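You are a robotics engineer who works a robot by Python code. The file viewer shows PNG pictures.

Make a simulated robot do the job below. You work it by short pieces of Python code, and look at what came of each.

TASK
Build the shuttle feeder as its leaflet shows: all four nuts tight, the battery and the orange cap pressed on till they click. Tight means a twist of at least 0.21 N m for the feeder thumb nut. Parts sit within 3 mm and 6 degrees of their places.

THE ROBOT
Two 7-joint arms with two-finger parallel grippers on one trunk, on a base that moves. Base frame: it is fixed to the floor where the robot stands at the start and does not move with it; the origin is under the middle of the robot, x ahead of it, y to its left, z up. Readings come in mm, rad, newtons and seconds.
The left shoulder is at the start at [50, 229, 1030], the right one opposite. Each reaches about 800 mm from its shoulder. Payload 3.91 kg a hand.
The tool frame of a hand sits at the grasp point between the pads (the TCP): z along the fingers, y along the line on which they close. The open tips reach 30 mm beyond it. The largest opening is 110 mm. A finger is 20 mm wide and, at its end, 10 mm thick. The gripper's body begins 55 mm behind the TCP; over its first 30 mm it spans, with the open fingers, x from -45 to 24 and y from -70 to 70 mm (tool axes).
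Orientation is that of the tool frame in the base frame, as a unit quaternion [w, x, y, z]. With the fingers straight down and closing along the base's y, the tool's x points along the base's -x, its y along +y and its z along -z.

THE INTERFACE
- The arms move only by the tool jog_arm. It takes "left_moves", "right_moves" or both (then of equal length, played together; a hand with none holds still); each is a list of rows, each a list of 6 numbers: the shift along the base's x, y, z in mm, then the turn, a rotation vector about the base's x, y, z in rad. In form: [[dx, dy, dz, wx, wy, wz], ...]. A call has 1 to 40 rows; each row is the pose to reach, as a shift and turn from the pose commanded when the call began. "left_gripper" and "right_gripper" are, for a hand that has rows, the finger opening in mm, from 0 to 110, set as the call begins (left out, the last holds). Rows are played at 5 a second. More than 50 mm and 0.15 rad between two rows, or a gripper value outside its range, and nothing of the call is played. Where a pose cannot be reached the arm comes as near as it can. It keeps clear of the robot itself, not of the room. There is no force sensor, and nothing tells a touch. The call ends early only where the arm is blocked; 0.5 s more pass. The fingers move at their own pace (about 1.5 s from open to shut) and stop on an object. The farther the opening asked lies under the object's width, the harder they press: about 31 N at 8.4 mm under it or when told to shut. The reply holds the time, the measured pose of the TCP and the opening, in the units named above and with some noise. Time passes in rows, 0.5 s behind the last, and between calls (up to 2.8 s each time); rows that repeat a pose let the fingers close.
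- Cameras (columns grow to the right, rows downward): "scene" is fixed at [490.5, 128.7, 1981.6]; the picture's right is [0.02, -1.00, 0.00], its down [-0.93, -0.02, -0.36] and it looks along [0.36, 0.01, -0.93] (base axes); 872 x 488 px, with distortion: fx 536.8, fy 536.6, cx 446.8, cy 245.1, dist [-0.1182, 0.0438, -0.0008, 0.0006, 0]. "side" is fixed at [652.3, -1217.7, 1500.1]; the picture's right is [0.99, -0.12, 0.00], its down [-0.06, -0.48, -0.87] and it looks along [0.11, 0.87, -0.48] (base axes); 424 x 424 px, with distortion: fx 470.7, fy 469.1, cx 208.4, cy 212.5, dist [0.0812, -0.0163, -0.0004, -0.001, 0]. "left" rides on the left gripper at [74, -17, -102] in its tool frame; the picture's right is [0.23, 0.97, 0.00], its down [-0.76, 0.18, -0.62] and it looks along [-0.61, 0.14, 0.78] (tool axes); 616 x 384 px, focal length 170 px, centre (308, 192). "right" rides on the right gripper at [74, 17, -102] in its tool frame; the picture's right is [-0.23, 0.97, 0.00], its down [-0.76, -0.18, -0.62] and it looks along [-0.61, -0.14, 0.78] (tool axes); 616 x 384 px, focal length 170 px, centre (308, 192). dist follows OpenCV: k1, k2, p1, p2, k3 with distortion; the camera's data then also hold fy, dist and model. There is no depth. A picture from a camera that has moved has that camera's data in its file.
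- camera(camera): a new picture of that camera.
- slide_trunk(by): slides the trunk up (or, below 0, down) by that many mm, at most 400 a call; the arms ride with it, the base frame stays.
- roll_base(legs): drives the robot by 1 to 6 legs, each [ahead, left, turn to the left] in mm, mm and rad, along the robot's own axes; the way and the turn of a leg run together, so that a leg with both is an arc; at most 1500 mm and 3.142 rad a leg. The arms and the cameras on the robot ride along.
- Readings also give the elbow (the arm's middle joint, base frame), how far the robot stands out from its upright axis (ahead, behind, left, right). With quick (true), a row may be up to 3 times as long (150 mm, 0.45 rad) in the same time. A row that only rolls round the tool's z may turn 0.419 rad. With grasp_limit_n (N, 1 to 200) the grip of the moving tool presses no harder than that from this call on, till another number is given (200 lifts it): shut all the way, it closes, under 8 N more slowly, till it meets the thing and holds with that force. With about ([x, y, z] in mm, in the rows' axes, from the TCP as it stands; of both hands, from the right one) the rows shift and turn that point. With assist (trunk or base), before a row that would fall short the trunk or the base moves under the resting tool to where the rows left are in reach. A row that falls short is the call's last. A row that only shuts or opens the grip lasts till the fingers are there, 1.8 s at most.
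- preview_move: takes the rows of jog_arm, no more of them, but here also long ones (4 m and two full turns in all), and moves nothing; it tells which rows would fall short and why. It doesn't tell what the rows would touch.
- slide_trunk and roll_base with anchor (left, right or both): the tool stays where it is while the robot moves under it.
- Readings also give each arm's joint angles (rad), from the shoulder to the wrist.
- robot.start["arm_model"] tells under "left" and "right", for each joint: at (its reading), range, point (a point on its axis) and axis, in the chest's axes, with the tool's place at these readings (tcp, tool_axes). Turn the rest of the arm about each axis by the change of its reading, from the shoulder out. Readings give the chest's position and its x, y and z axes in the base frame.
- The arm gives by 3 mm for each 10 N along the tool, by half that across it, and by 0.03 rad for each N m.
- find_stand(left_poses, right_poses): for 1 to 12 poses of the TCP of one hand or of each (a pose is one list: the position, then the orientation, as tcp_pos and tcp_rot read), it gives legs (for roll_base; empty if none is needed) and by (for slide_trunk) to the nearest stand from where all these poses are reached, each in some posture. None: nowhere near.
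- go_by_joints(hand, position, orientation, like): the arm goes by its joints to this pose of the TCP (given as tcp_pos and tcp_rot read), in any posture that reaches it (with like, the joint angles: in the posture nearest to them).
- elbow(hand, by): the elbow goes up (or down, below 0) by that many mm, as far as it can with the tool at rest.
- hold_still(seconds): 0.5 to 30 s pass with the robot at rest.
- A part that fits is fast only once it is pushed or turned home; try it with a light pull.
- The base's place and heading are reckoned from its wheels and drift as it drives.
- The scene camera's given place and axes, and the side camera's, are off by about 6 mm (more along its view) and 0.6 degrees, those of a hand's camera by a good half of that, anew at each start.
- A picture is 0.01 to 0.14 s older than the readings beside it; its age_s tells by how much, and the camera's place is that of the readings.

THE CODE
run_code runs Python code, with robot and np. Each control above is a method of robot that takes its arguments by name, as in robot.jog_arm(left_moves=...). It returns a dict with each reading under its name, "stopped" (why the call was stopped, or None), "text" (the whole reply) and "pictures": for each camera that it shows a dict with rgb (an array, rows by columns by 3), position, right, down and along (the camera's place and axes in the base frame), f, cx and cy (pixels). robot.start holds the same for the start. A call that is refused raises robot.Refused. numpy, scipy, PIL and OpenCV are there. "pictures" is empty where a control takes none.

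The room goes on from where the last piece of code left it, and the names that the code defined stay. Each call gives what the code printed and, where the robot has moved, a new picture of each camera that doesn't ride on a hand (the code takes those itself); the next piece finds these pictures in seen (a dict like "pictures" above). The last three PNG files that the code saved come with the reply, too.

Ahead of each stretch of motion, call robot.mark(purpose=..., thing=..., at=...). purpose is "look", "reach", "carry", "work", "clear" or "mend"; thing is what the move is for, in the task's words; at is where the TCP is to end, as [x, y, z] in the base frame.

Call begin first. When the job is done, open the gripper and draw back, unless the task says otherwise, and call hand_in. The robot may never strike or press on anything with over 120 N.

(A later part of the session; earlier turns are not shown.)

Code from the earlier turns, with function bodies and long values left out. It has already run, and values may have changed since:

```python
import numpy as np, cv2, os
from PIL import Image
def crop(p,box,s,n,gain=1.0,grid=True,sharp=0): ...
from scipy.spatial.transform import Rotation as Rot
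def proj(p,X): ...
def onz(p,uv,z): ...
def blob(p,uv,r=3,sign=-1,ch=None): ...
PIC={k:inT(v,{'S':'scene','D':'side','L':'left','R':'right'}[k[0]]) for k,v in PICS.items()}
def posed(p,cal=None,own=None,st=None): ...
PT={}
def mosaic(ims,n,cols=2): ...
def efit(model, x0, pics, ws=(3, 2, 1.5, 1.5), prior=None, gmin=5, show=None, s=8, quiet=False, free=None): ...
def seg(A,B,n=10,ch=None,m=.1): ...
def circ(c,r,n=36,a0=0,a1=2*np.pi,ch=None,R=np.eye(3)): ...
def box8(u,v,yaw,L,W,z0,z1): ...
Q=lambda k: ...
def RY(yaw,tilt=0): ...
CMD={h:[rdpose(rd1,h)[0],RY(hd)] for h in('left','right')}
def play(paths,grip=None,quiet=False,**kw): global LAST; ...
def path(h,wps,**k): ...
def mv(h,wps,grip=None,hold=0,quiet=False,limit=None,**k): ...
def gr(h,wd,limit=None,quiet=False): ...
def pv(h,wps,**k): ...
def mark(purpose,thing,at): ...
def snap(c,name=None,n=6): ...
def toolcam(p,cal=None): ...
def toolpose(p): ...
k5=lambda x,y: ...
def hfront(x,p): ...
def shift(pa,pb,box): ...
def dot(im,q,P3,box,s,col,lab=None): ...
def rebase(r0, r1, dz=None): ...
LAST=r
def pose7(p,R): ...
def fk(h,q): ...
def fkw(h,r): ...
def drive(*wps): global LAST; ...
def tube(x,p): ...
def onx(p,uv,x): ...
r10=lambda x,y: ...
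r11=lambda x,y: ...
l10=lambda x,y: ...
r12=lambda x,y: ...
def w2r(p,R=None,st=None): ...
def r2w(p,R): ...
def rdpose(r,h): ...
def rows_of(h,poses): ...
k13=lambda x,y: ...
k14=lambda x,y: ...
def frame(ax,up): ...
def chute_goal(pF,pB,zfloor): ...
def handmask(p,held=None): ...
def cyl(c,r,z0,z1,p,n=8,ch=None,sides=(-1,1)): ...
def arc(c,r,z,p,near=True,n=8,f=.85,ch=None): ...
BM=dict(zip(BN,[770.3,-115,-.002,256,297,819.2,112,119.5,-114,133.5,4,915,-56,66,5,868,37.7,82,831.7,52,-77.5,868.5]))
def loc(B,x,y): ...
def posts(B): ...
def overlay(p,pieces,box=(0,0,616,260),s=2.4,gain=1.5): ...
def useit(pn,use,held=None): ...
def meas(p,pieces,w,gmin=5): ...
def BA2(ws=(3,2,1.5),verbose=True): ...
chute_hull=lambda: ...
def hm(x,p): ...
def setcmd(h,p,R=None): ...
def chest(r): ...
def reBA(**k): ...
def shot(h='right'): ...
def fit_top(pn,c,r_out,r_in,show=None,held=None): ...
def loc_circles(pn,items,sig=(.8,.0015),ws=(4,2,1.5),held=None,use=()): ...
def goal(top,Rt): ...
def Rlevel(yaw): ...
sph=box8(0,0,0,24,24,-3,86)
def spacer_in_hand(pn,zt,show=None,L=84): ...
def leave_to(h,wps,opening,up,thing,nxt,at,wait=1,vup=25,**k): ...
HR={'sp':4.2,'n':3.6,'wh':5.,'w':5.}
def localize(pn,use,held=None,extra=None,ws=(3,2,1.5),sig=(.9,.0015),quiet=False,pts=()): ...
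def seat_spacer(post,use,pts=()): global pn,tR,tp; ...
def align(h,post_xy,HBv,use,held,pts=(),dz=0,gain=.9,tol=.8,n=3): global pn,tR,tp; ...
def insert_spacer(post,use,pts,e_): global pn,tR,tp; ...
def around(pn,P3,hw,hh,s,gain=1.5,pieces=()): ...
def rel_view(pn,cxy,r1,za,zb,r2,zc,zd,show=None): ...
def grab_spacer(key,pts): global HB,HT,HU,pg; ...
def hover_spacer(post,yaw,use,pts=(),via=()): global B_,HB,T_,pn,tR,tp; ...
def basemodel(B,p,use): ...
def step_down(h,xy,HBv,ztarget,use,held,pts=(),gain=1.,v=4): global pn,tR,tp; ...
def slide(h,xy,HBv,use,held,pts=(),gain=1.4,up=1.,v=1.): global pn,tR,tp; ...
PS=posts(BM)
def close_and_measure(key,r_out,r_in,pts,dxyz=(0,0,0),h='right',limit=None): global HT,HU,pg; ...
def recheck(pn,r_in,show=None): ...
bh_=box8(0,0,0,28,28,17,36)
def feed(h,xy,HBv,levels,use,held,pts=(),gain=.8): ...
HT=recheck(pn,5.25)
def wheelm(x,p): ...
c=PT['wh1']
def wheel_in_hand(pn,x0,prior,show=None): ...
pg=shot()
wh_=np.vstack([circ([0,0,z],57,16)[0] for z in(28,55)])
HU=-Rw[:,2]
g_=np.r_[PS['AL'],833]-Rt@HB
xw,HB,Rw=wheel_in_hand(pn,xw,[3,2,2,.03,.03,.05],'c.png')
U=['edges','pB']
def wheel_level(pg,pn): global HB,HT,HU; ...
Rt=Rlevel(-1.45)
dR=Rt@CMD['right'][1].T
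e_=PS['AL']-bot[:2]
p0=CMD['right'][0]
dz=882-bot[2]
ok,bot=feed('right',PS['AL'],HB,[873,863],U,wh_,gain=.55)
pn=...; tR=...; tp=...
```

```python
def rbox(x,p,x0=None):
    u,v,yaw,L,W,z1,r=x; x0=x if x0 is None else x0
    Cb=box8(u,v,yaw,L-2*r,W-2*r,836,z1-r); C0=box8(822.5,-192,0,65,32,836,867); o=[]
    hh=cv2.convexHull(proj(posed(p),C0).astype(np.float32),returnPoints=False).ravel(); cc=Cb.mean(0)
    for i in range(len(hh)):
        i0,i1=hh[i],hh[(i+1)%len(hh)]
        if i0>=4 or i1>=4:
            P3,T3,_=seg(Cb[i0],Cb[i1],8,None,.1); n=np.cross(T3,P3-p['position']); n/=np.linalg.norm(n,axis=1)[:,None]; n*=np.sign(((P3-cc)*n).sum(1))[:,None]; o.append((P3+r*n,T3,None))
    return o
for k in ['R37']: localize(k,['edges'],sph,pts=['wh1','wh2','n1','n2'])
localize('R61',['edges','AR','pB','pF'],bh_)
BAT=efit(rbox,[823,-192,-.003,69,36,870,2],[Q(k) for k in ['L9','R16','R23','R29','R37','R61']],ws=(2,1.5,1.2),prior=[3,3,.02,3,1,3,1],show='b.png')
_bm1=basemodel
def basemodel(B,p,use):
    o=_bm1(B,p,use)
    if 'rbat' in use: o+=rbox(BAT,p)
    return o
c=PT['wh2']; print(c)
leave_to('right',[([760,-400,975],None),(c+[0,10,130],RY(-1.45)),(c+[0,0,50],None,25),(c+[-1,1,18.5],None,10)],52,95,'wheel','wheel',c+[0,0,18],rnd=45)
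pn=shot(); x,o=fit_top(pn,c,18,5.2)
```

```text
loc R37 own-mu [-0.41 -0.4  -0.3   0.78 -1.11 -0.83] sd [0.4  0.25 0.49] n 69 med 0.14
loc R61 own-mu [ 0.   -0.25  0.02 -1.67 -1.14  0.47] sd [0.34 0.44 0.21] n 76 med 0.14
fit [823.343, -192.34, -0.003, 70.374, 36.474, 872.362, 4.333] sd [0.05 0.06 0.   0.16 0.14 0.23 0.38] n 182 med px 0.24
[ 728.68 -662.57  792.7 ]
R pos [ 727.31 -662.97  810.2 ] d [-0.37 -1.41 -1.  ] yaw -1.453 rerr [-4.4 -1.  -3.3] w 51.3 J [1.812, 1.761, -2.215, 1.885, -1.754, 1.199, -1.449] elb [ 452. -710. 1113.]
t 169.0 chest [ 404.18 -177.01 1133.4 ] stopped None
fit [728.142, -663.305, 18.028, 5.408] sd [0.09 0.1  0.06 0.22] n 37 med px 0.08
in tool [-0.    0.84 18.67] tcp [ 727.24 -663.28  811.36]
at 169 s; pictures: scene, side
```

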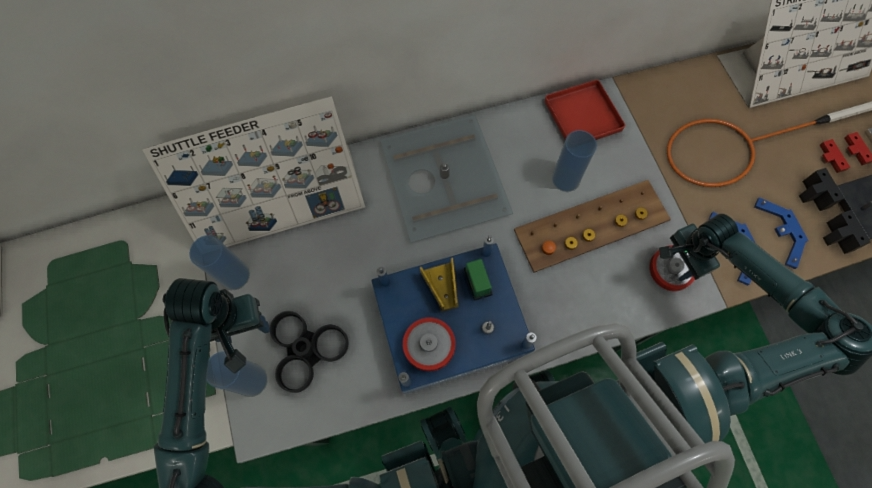

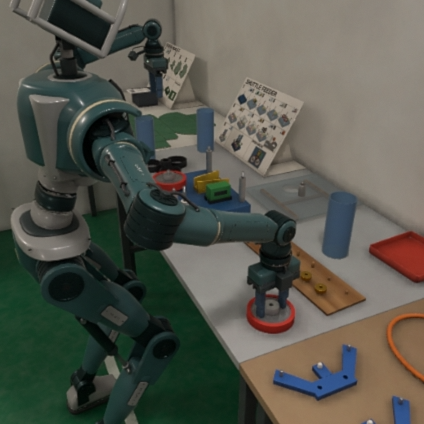

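```python
gr('right',0); pg=shot()
xw,HB,Rw=wheel_in_hand(pg,[.8,0,17.5,0,0,45.6],[4,3,1.5,.005,.005,.1])
HU=np.array([0,0,-1.]); HB=np.array([xw[0]-.6,0,xw[2]+36.4])
Rt=Rot.from_rotvec([.002,.002,0]).as_matrix()@RY(-1.45); g_=np.r_[PS['AR'],833]-Rt@HB; mark('carry','wheel',g_); p0=CMD['right'][0]
mv('right',[(p0+[0,0,30],None,20),(p0+[15,30,195],None),(g_+[10,-15,118],Rt),(g_+[-1.5,-.5,85],None,14),(g_+[-1.5,-.5,64],None,7)],rnd=40)
pn=shot(); wheel_level(pg,pn)
U=['edges','pB','pF','rbat']; tp,tR=localize(pn,U,wh_); bot=tp+tR@HB; print(bot,bot[:2]-PS['AR'],'axis',tR@HU*1e3)
Image.fromarray(overlay(Q(pn),basemodel(BM,Q(pn),U))).save('a.png')
```

```text
R pos [ 727.18 -662.72  810.3 ] d [-0.5  -1.15 -0.9 ] yaw -1.451 rerr [-0.3 -2.8 -0.6] w 35.5 J [1.812, 1.759, -2.213, 1.883, -1.751, 1.197, -1.45] elb [ 452. -710. 1113.]
t 169.7 chest [ 404.27 -177.04 1133.4 ] stopped None
fit [1.429, 0.104, 16.785, 0.005, 0.011, 45.565] sd [0.16 0.14 0.19 0.01 0.01 0.08] n 56 med px 0.14
R pos [ 716.04 -182.    948.3 ] d [ 1.85 -0.99 -1.88] yaw -1.453 rerr [-3.8 -6.1 -3.3] w 35.5 J [1.822, 0.361, -1.775, 2.138, -1.435, 1.353, 0.117] elb [ 763. -474. 1204.]
t 174.5 chest [ 403.45 -176.67 1131.7 ] stopped None
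in-hand change [ 0.06 -0.14] 5.08050446151424
HT [ 1.06 -0.14 17.29] HU [  -2.58    0.   -999.99]
loc R75 own-mu [-0.28  0.68  0.11 -0.99 -1.18  0.55] sd [0.43 0.42 0.22] n 75 med 0.15
[ 716.63 -180.23  896.13] [ 1.15 -0.66] axis [ -5.5    0.42 999.98]
at 175 s; pictures: scene, side, a.png
```

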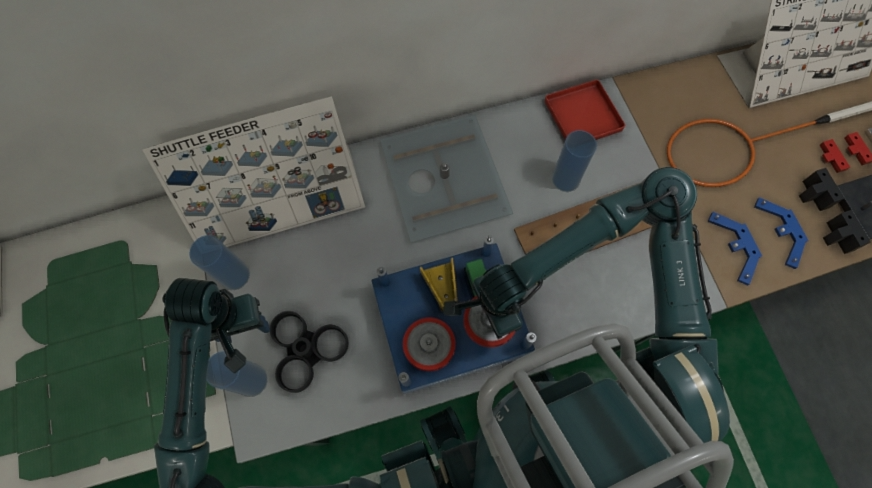

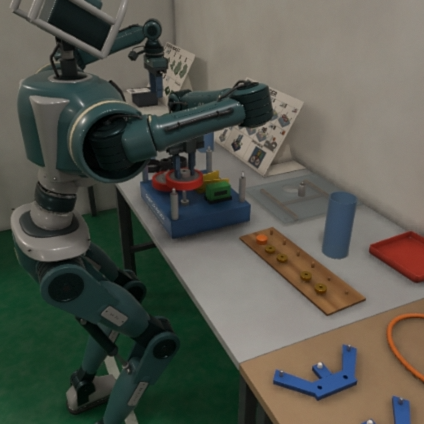

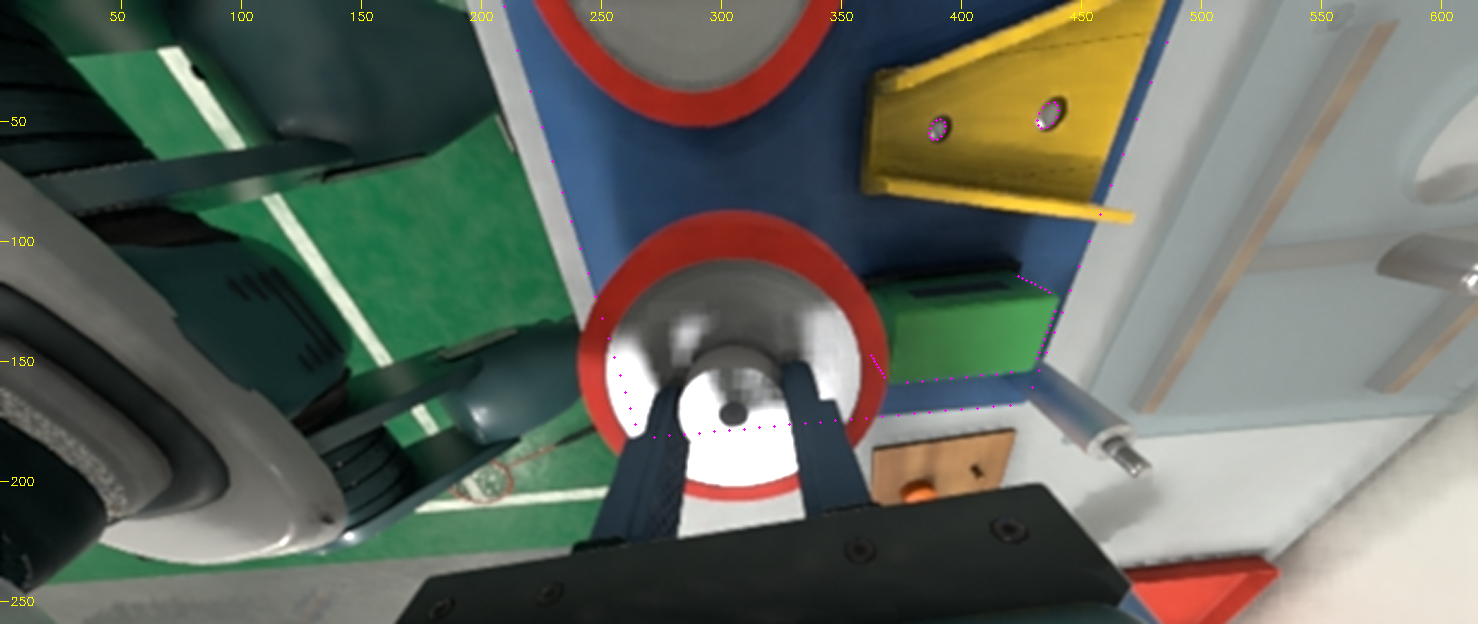

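```python
ok,bot=feed('right',PS['AR'],HB,[882,873,863],U,wh_,gain=.6)
if ok:
    mv('right',[(CMD['right'][0]+[0,0,-(bot[2]-833)],None,10)])
    pn=shot(); tp,tR=localize(pn,U,wh_); print('bottom',tp+tR@HB)
crop(PIC[pn],(200,70,420,240),5,'a.png',1.2)
mosaic([around('R52',PT['n4'],32,34,9,1.6),around('R17',PT['n1'],30,25,10,1.4),around('R21',PT['n1'],30,30,10,1.4),around('R13',PT['n2']-[0,0,5],25,20,12,1.4)],'b.png')
```

```text
R pos [ 712.72 -181.55  934.9 ] d [-0.78 -0.94 -1.16] yaw -1.453 rerr [-4.1 -8.9 -3.3] w 35.5 J [1.796, 0.353, -1.799, 2.145, -1.475, 1.333, 0.136] elb [ 764. -471. 1195.]
t 176.1 chest [ 403.48 -176.58 1131.6 ] stopped None
loc R76 own-mu [ 1.22  0.04  0.19 -1.42 -1.3   0.32] sd [0.44 0.41 0.22] n 77 med 0.14
bottom [ 714.66 -180.    881.89] [-0.83 -0.43] tcp-cmd [ 1.06 -0.36 -1.17]
R pos [ 715.45 -178.97  926.5 ] d [ 1.45  1.39 -0.67] yaw -1.453 rerr [-3.8 -6.1 -3.3] w 35.5 J [1.78, 0.342, -1.813, 2.135, -1.496, 1.325, 0.136] elb [ 767. -465. 1190.]
t 177.4 chest [ 403.48 -176.58 1131.6 ] stopped None
loc R77 own-mu [ 0.11  0.73 -0.18 -3.12 -0.45  0.92] sd [0.34 0.55 0.22] n 77 med 0.19
bottom [ 715.7  -177.96  873.65] [0.22 1.62] tcp-cmd [ 1.79  1.51 -0.52]
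R pos [ 714.11 -182.11  916.2 ] d [ 0.24 -0.78 -0.32] yaw -1.453 rerr [-3.8 -6.1 -3.3] w 35.5 J [1.761, 0.344, -1.834, 2.14, -1.529, 1.309, 0.145] elb [ 769. -469. 1181.]
t 178.9 chest [ 403.48 -176.58 1131.6 ] stopped None
loc R78 own-mu [ 0.46  1.04 -0.73 -2.1  -0.31  2.73] sd [0.31 0.58 0.2 ] n 76 med 0.15
bottom [ 715.13 -180.54  862.98] [-0.36 -0.96] tcp-cmd [ 1.28 -0.13 -0.55]
R pos [ 713.95 -181.63  887.2 ] d [ 0.08 -0.31  0.66] yaw -1.451 rerr [ 0.5 -5.1 -0.6] w 35.5 J [1.705, 0.335, -1.887, 2.128, -1.609, 1.272, 0.155] elb [ 774. -464. 1168.]
t 180.4 chest [ 403.35 -176.33 1131.7 ] stopped None
loc R79 own-mu [ 0.95  0.72 -0.64 -4.29 -0.94  2.  ] sd [0.3  0.43 0.16] n 81 med 0.14
bottom [ 715.44 -180.7   834.02]
at 180 s; pictures: scene, side, a.png, b.png
```

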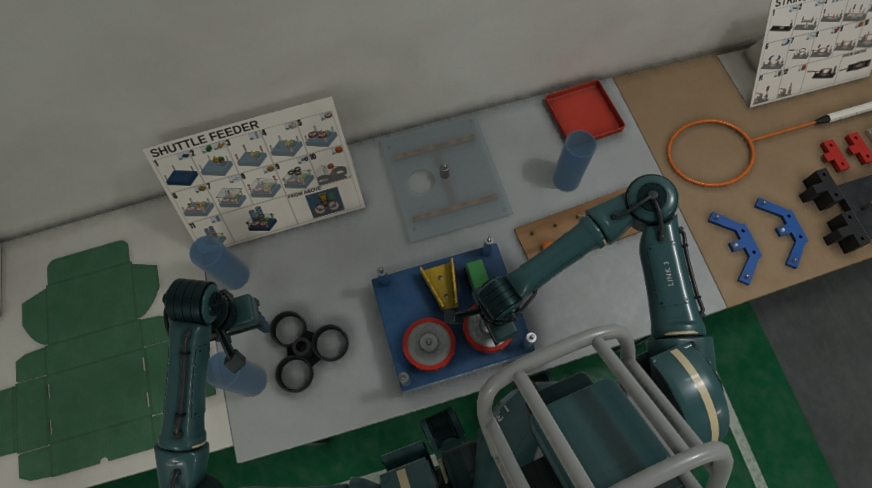

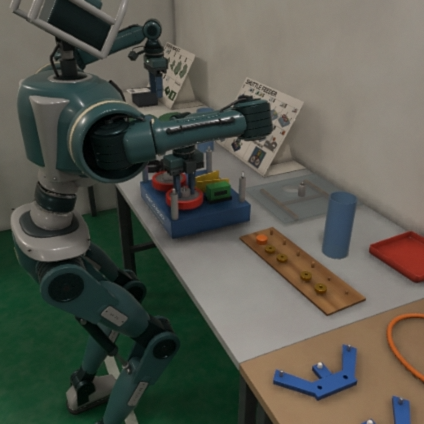

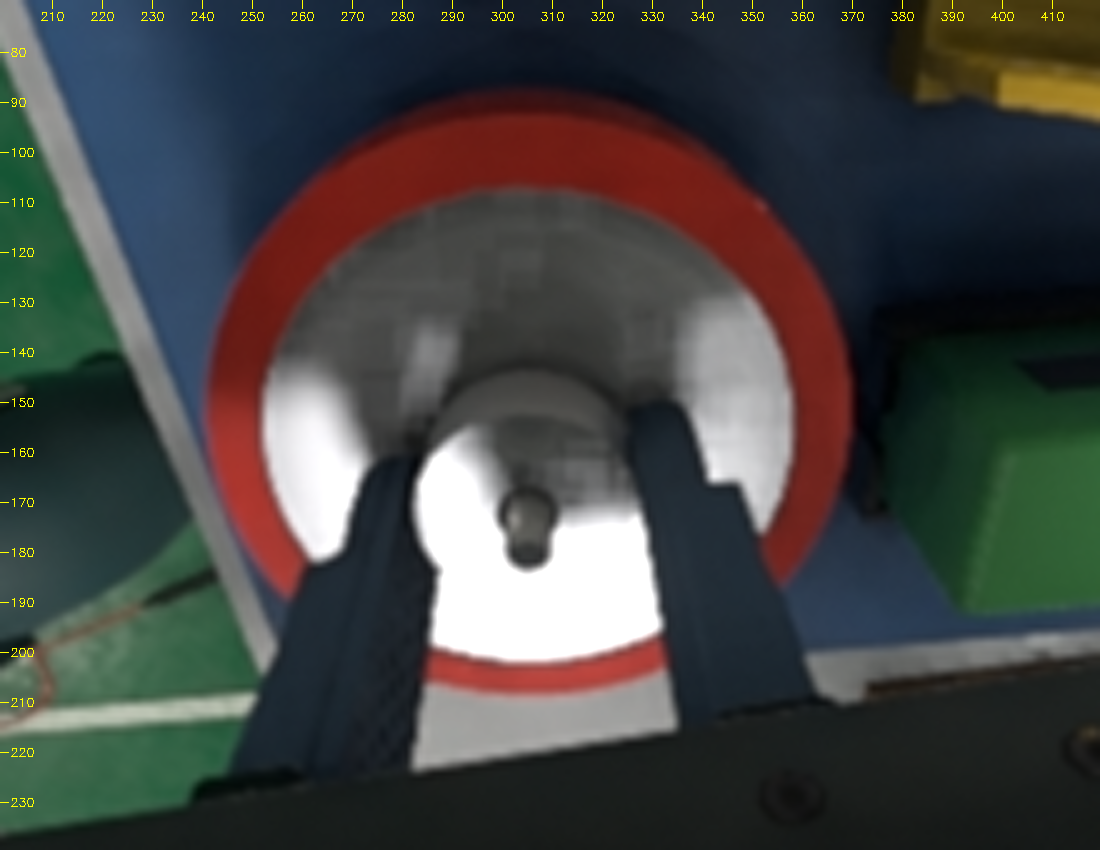

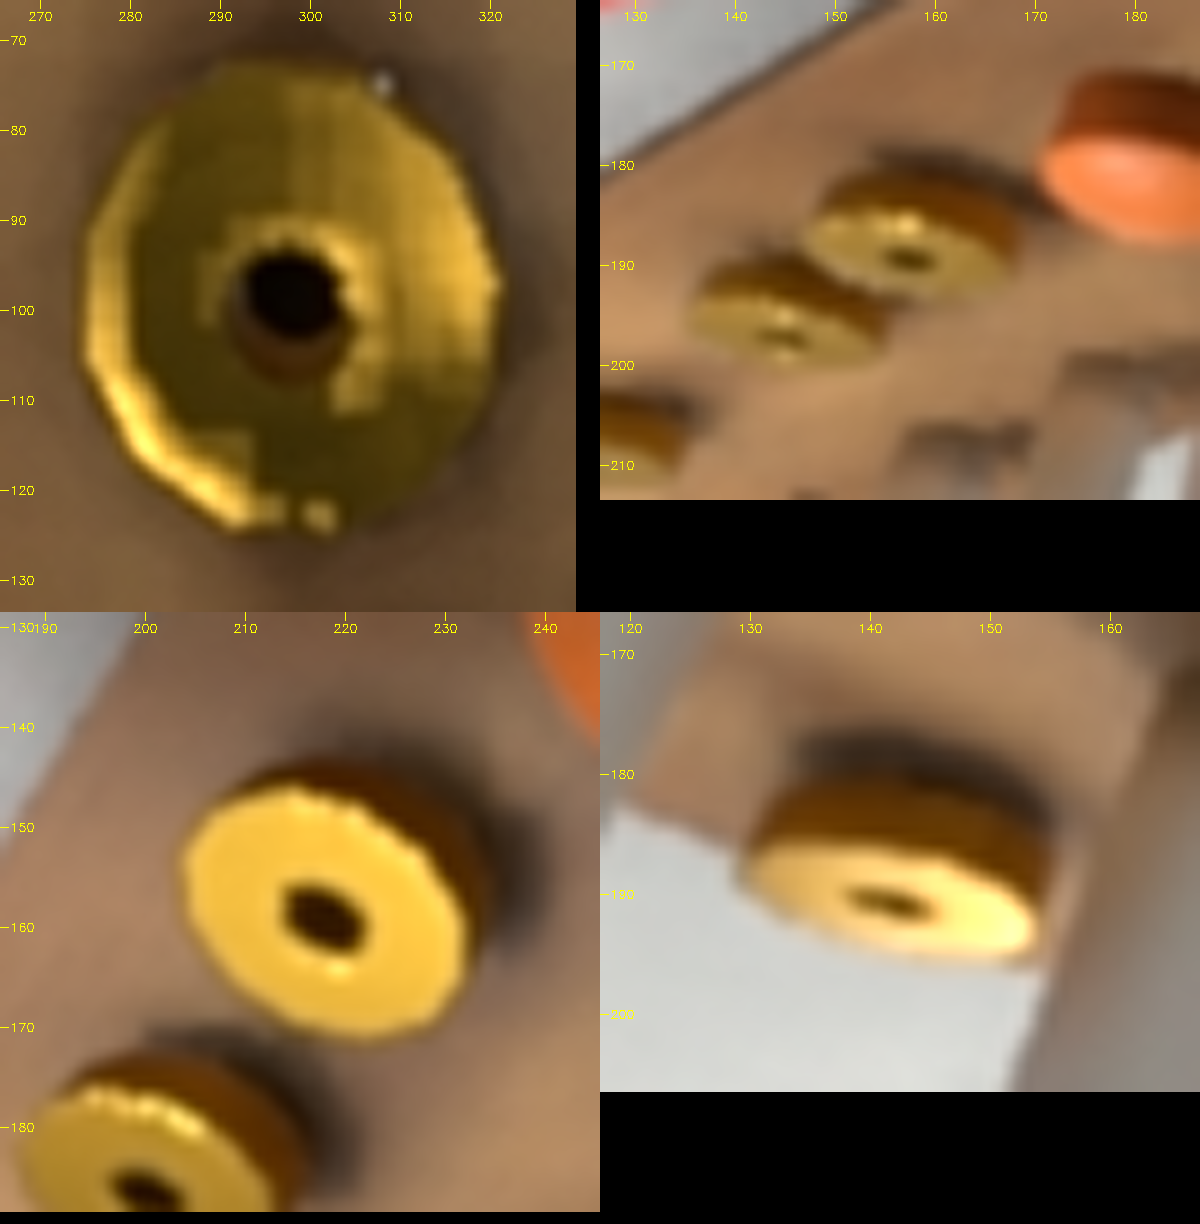

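```python
HR['n']=4.0; c=PT['n1']; print(c)
Rb=Rot.from_rotvec([.001,.002,0]).as_matrix()
leave_to('right',[([790,-330,975],RY(-.7)),(c+[0,0,120],Rb@RY(.15)),(c+[0,0,50],None,25),(c+[-.5,1,19],None,10)],46,95,'wheel','thumb nut',c+[0,0,18],rnd=45)
pn=shot(); localize(pn,['edges','vedges'],pts=['n2'],ws=(4,2,1.5)); x,o=fit_top(pn,c,13.8,4.1,'a.png')
crop(PIC[pn],(0,0,616,260),2.4,'b.png',1.2)
```

```text
[ 857.65 -444.17  779.78]
R pos [ 857.29 -441.84  798.3 ] d [ 0.14  1.33 -0.48] yaw 0.148 rerr [ 3.  -2.3 -2.2] w 45.5 J [1.484, 1.009, -1.927, 1.773, -1.707, 1.157, -2.423] elb [ 669. -642. 1114.]
t 185.6 chest [ 403.34 -176.01 1131.6 ] stopped None
loc R80 own-mu [ 0.52 -0.75 -0.76 -0.38 -0.06 -0.37] sd [0.77 1.07 0.58] n 7 med 0.08
fit [861.33, -444.015, 14.806, 3.929] sd [0.06 0.06 0.06 0.06] n 50 med px 0.06
in tool [-2.45 -1.46 17.9 ] tcp [ 858.69 -443.02  797.69]
at 186 s; pictures: scene, side, a.png, b.png
```

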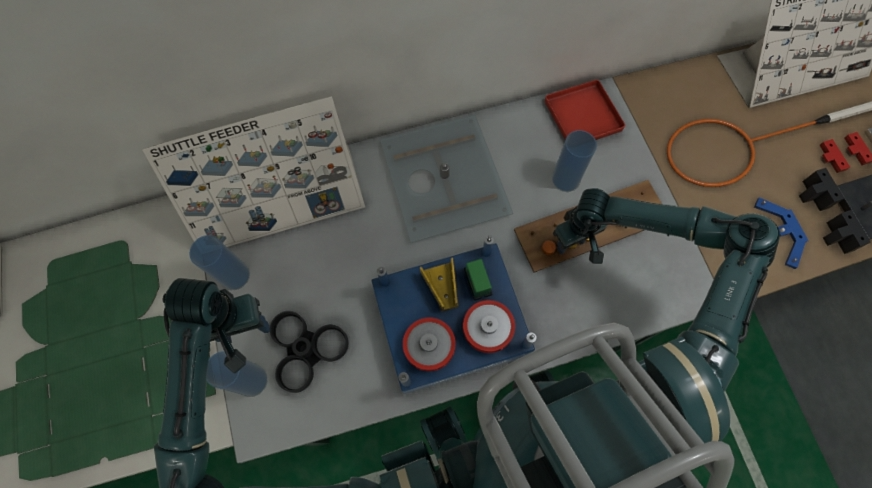

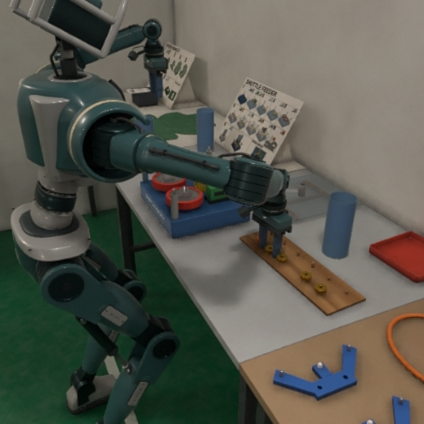

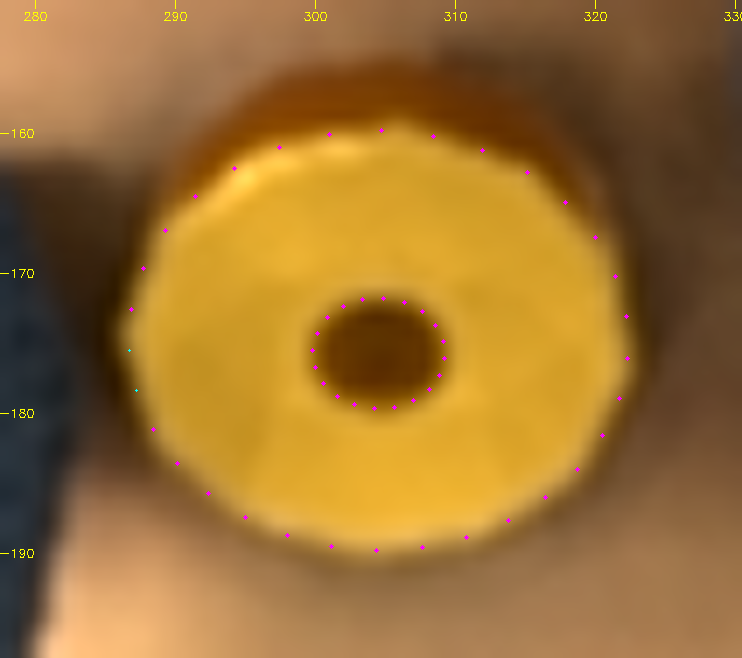

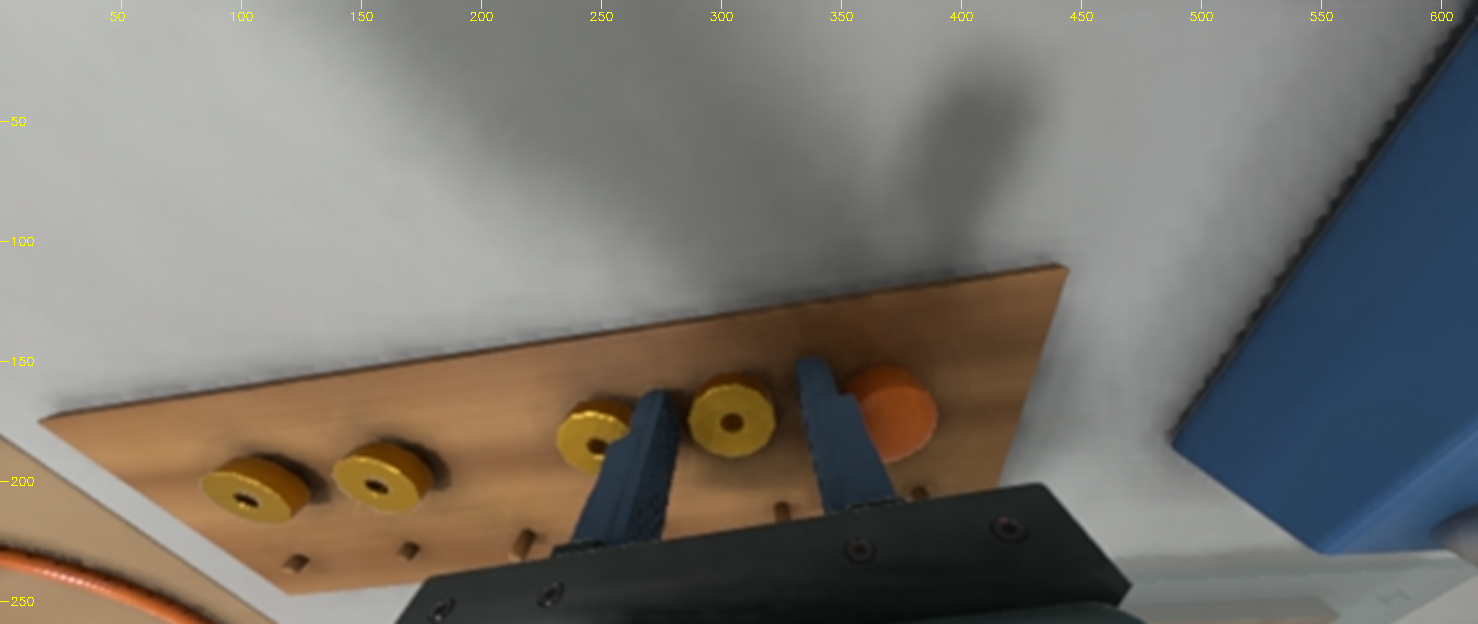

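```python
snap('scene','S80',12); snap('side','D80',12)
q=Q('S80')
for k in ['n3','n4']:
    try:
        uv=blob(Q('D80'),proj(Q('D80'),PT[k])[0],2.2); print(k,'side',onz(Q('D80'),uv,PT[k][2])-PT[k])
    except Exception as ex: print(ex)
q=Q(pn)
for k in ['n3','n4']:
    uv=blob(q,proj(q,PT[k])[0],5); uv=blob(q,uv,5); print(k,'hand',onz(q,uv,PT[k][2])-PT[k])
mosaic([crop(PIC['S20'],(505,170,685,285),4,None,1.5),crop(PIC['S80'],(505,170,685,285),4,None,1.5),crop(PIC['D20'],(230,220,370,325),5,None,1.3),crop(PIC['D80'],(230,220,370,325),5,None,1.3)],'a.png')
print(shift(PIC['S20'],PIC['S80'],(510,220,540,275)),shift(PIC['D20'],PIC['D80'],(312,306,335,320)),shift(PIC['D20'],PIC['D80'],(355,293,368,306)))
```

```text
n3 side [6.61 0.52 0.  ]
n4 side [ 7.06 -0.68  0.  ]
n3 hand [6.97 1.64 0.  ]
n4 hand [8.3  1.99 0.  ]
(array([-4.12,  8.04], dtype=float32), 0.673) (array([ 3.11, -0.72], dtype=float32), 0.976) (array([ 2.22, -1.08], dtype=float32), 0.99)
at 186 s; pictures: a.png
```

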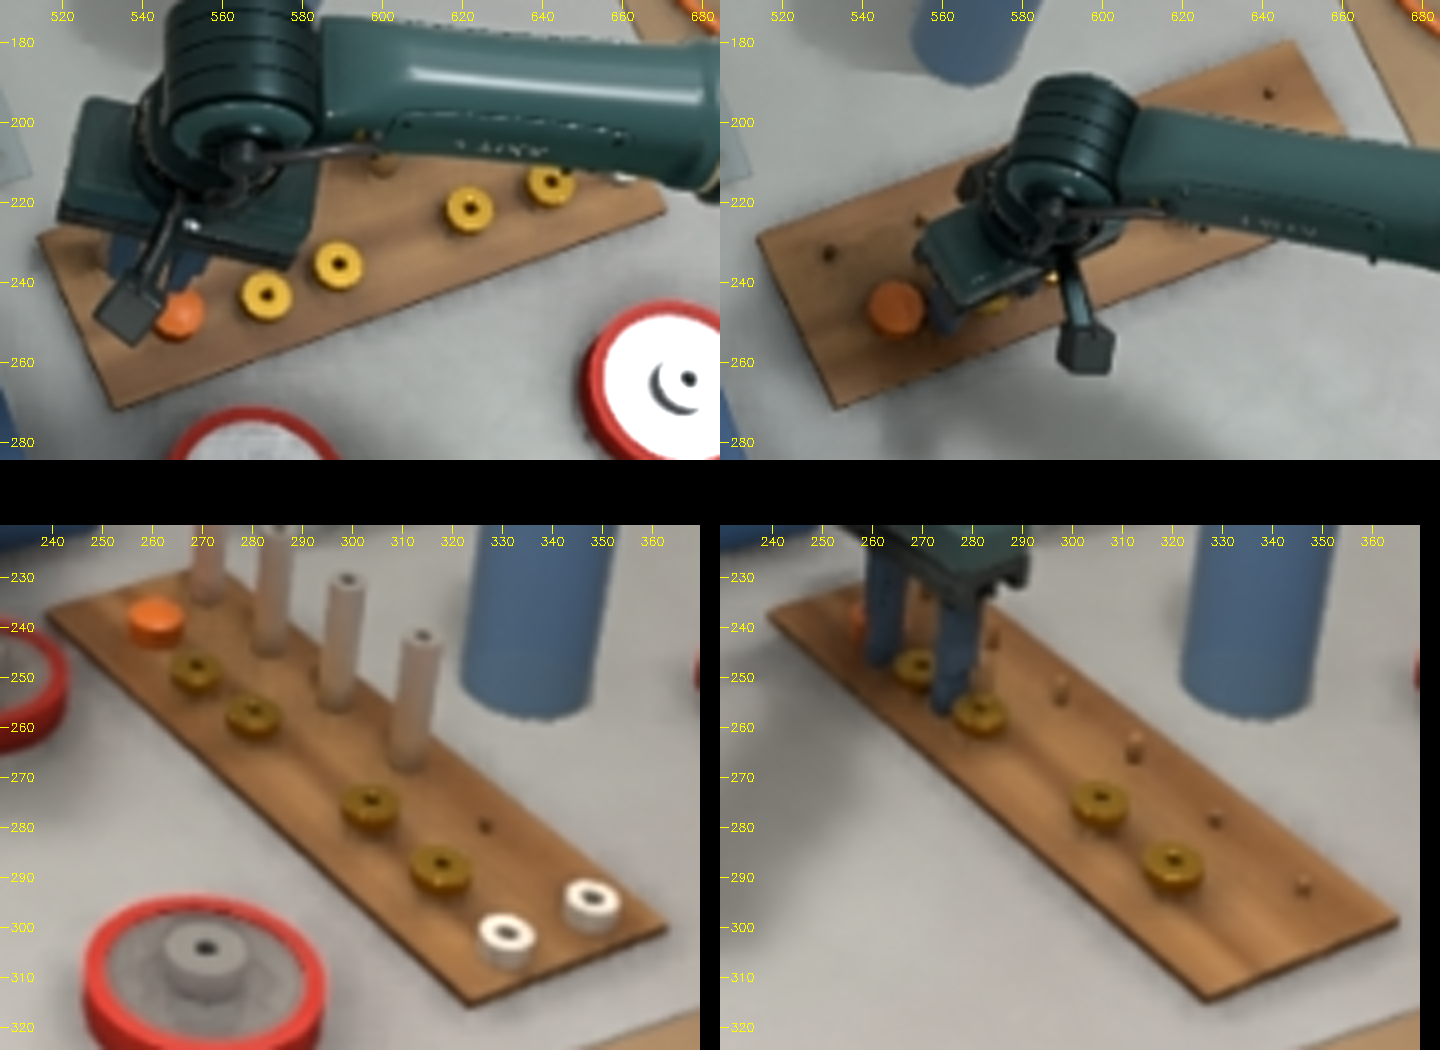

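```python
q=Q(pn)
NN={}
for k,dv in [('n3',[6.8,1.1,0]),('n4',[7.7,.9,0]),('n2',[4.7,.6,0]),('n1',[3.5,.3,0])]: NN[k]=PT[k]+dv
d_=CMD['right'][1]@np.r_[o[:2]*.75,0]
play({'right':[(CMD['right'][0]+d_,CMD['right'][1])]*6},{'right':0},grasp_limit_n=18)
pg=shot()
def nut_in_hand(pn,z0=None,show=None,sz=.6):
    tq=toolcam(PIC[pn]); tq.pop('mask',None)
    if z0 is None:
        PIC[pn].pop('own',None); z0=(toolpose(PIC[pn])[0][2]+rdpose(PIC[pn]['rd'],PIC[pn]['kind'])[0][2])/2-779.6
    x=efit(lambda x,p:[circ(x[:3],x[3],24),circ(x[:3],14.8,14,np.pi-.8,np.pi+.8)],[0,0,z0,3.95],[tq],ws=(4,2.5,1.5),prior=[3,2,sz,.2],show=show); return x[:3]
HT=nut_in_hand(pg,show='a.png'); crop(PIC[pg],(260,130,350,210),10,'b.png',1.3)
```

```text
R pos [ 860.18 -443.62  797.9 ] d [ 1.06  0.36 -0.88] yaw 0.147 rerr [-1.  -2.  -2.7] w 27.4 J [1.484, 1.005, -1.925, 1.765, -1.709, 1.161, -2.428] elb [ 669. -639. 1110.]
t 186.9 chest [ 403.22 -176.07 1131.6 ] stopped None
fit [-2.169, -0.127, 17.93, 3.979] sd [0.41 0.12 0.59 0.06] n 38 med px 0.07
at 187 s; pictures: scene, side, a.png, b.png
```

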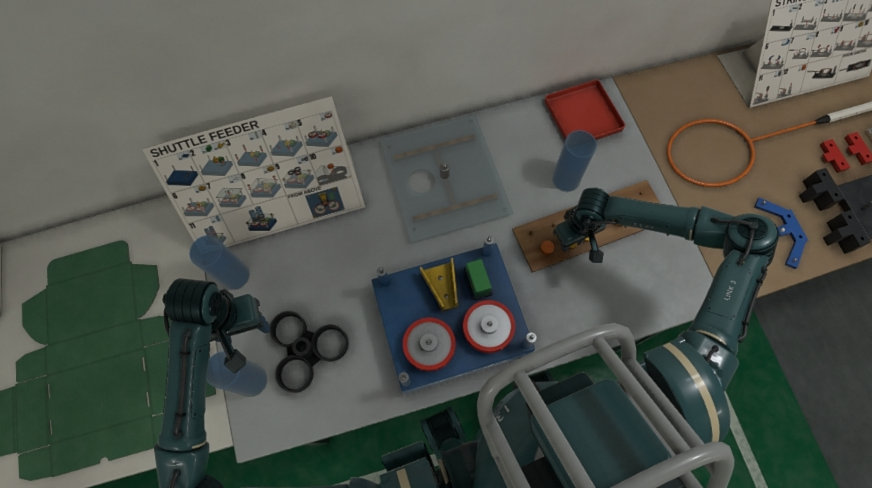

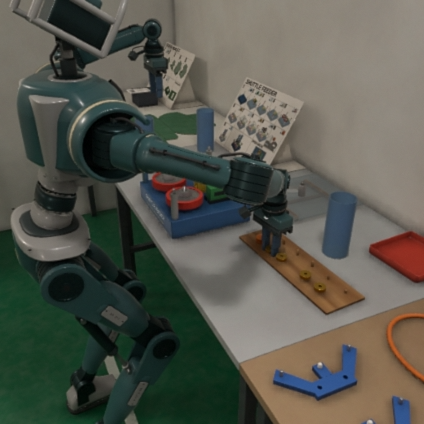

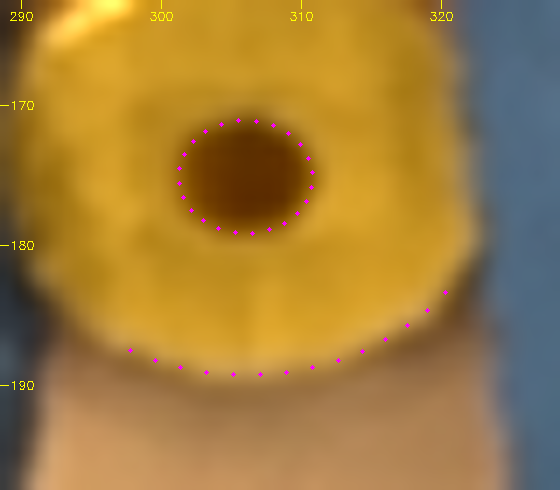

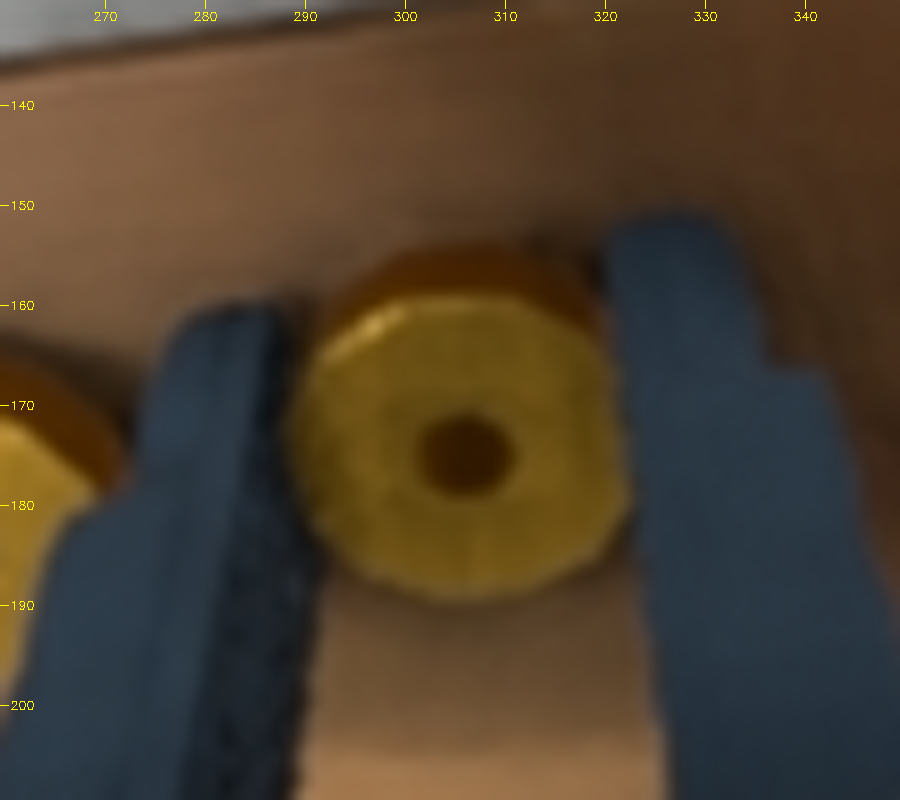

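```python
snap('scene','sA'); pn=shot('right')
from PIL import Image
Image.fromarray(cv2.resize(np.clip(PIC['sA']['rgb'],0,255).astype(np.uint8),None,fx=1.6,fy=1.6,interpolation=cv2.INTER_CUBIC)).save('a.png')
Image.fromarray(cv2.resize(np.clip(PIC[pn]['rgb'],0,255).astype(np.uint8),None,fx=2,fy=2,interpolation=cv2.INTER_CUBIC)).save('b.png')
print(pn)
```

```text
R82
at 187 s; pictures: a.png, b.png
```

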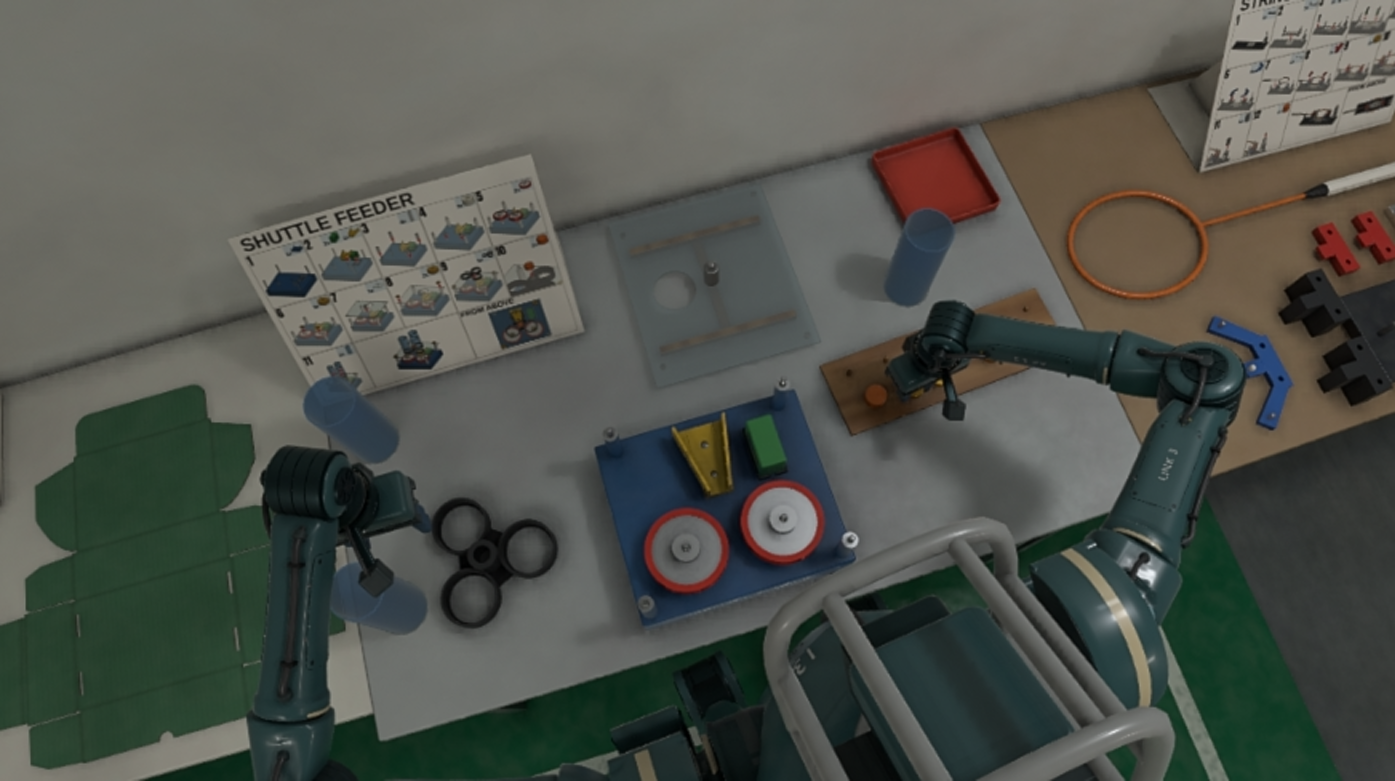

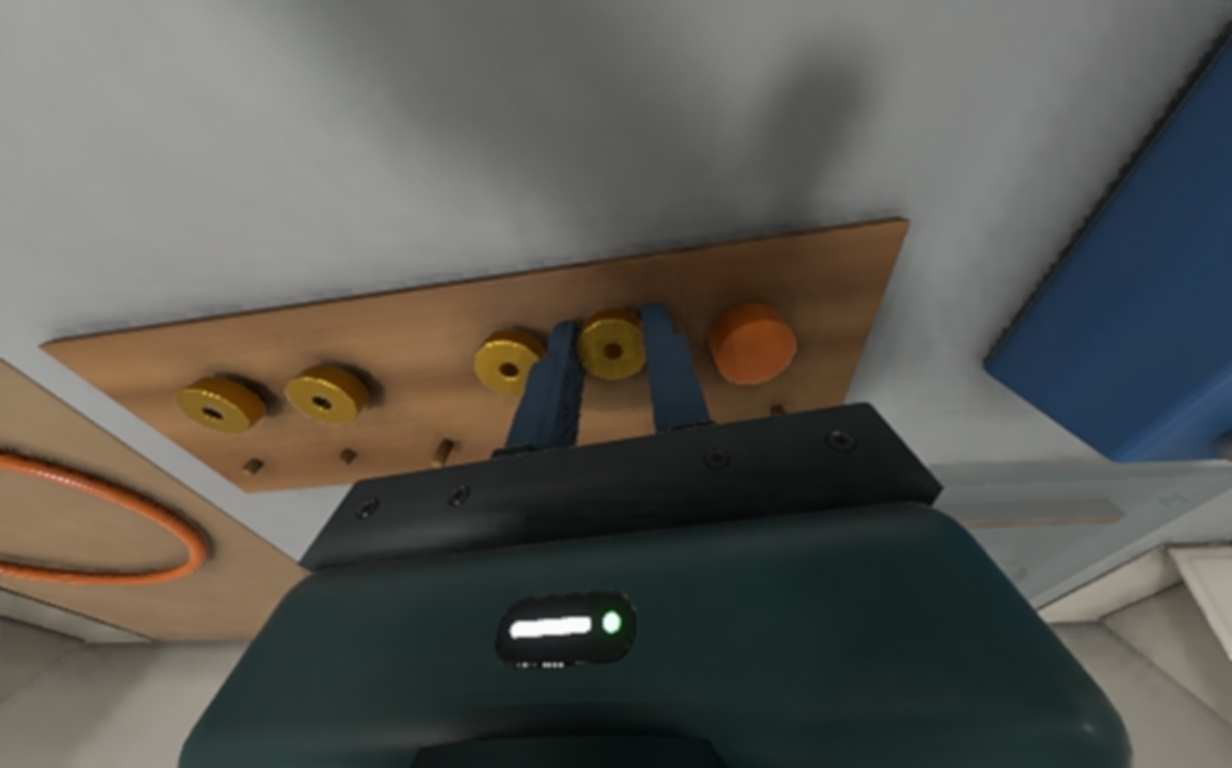

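```python
HB=HT+[0,0,16.4]
def tcp_for(xy,zb,R,HBv): return np.r_[xy,zb]-R@HBv
R1=RY(1.45); p0=CMD['right'][0]
wps=[(p0+[0,0,22],None,12),(p0+[-4,8,130],RY(.25)),(np.r_[790,-240,965],RY(.85)),(tcp_for(PS['AL'],925,R1,HB),R1),(tcp_for(PS['AL'],897,R1,HB),R1,18)]
pv('right',wps)
ps=path('right',wps); print(len(ps))
rows=rows_of('right',[ps[len(ps)//2],ps[-1]]+[(tcp_for(PS['AL'],872,RY(y),HB),RY(y)) for y in np.linspace(1.45,-1.6,4)])
print(robot.preview_move(right_moves=rows)['text'])
print(LAST['text'])
```

```text
every row is in reach
17
every row is in reach
time: 186.9
left_tcp_pos: [671.6, 493.8, 1071.9]
left_tcp_rot: [0.0, -0.154, 0.988, -0.001]
left_width: 59.9
left_joint angles: [1.833, 1.281, -1.482, 1.716, 1.7, -1.894, 0.389]
left_elbow: [387.2, 496.6, 1161.1]
right_tcp_pos: [954.6, -158.3, 797.9]
right_tcp_rot: [0.0, -0.229, 0.974, 0.0]
right_width: 27.4
right_joint angles: [1.484, 1.005, -1.925, 1.765, -1.709, 1.161, -2.428]
right_elbow: [832.8, -403.2, 1110.3]
right joints allow a turn about the tool's z of: [5.411, -0.524]
trunk travel left (down, up): [-352.0, 151.0]
robot x, y, heading: [438.5, -44.8, 0.382]
stands out: [484.0, 295.0, 580.0, 550.0]
chest position: [437.8, -43.8, 1131.6]
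chest axes: [[0.9281, 0.3724, 0.0003], [-0.3724, 0.9281, -0.0001], [-0.0003, 0.0, 1.0]]
at 187 s; pictures: scene, side
```

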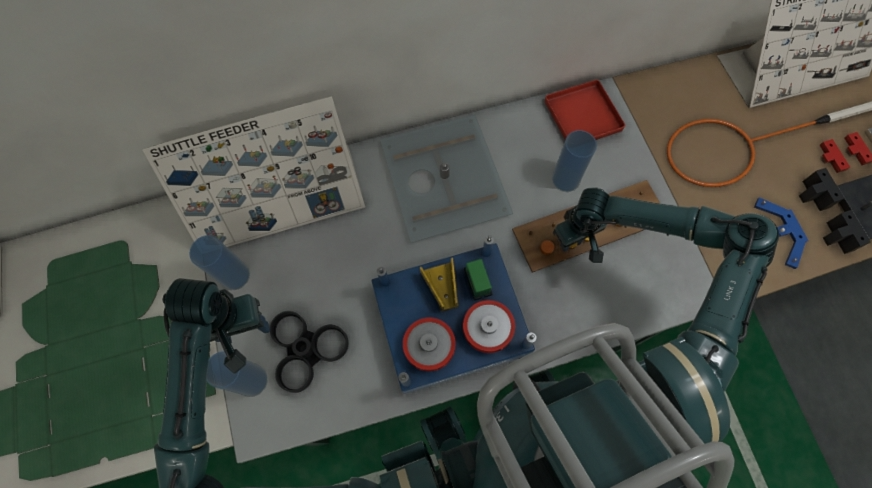

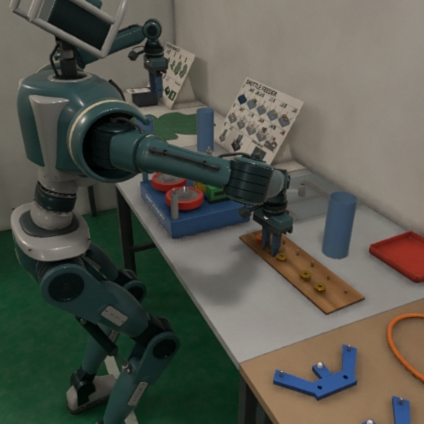

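```python
mark('carry','thumb nut',tcp_for(PS['AL'],870,R1,HB))
mv('right',wps,rnd=25)
pn=shot('right')
HT2=nut_in_hand(pn,HT[2],show='a.png'); print(HT2)
tp,tR=localize(pn,['edges','vedges','pF','pB','rbat','sFL','sBL','sBR','sFR'],None,ws=(4,2.5,1.5))
print(tp,tp+tR@HB,PS['AL'])
Image.fromarray(overlay(Q(pn),basemodel(BM,Q(pn),['edges','vedges','pF','pB','rbat','sFL','sBL','sBR','sFR']))).save('b.png')
print(LAST['text'])
```

```text
R pos [715.66 -51.27 933.2 ] d [ 0.17 -1.13  1.87] yaw 1.446 rerr [ 4.6  7.7 -3.9] w 27.4 J [1.688, -0.051, -1.695, 1.726, -1.47, 1.419, -2.759] elb [ 772. -344. 1163.]
t 190.7 chest [ 403.46 -175.31 1129.5 ] stopped None
fit [-2.096, -0.048, 18.001, 3.607] sd [0.43 0.17 0.58 0.13] n 32 med px 0.07
[-2.1  -0.05 18.  ]
loc R83 own-mu [ 0.34 -1.27 -0.46 -0.98 -0.36  0.74] sd [0.31 0.41 0.25] n 102 med 0.3
[716.58 -53.03 932.11] [716.76 -50.74 897.79] [715.88 -48.  ]
time: 190.7
left_tcp_pos: [671.9, 493.8, 1071.8]
left_tcp_rot: [0.0, -0.154, 0.988, -0.001]
left_width: 59.9
left_joint angles: [1.836, 1.278, -1.48, 1.712, 1.702, -1.901, 0.389]
left_elbow: [387.0, 497.0, 1161.4]
right_tcp_pos: [695.8, 170.1, 933.2]
right_tcp_rot: [0.002, 0.771, -0.637, -0.004]
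right_width: 27.4
right_joint angles: [1.688, -0.051, -1.695, 1.726, -1.47, 1.419, -2.759]
right_elbow: [840.5, -90.4, 1162.8]
right joints allow a turn about the tool's z of: [6.109, -0.175]
trunk travel left (down, up): [-352.0, 151.0]
robot x, y, heading: [438.5, -44.7, 0.382]
stands out: [463.0, 295.0, 580.0, 295.0]
chest position: [437.8, -43.0, 1129.5]
chest axes: [[0.9281, 0.3724, 0.0], [-0.3724, 0.9281, 0.0], [0.0, 0.0, 1.0]]
at 191 s; pictures: scene, side, a.png, b.png
```

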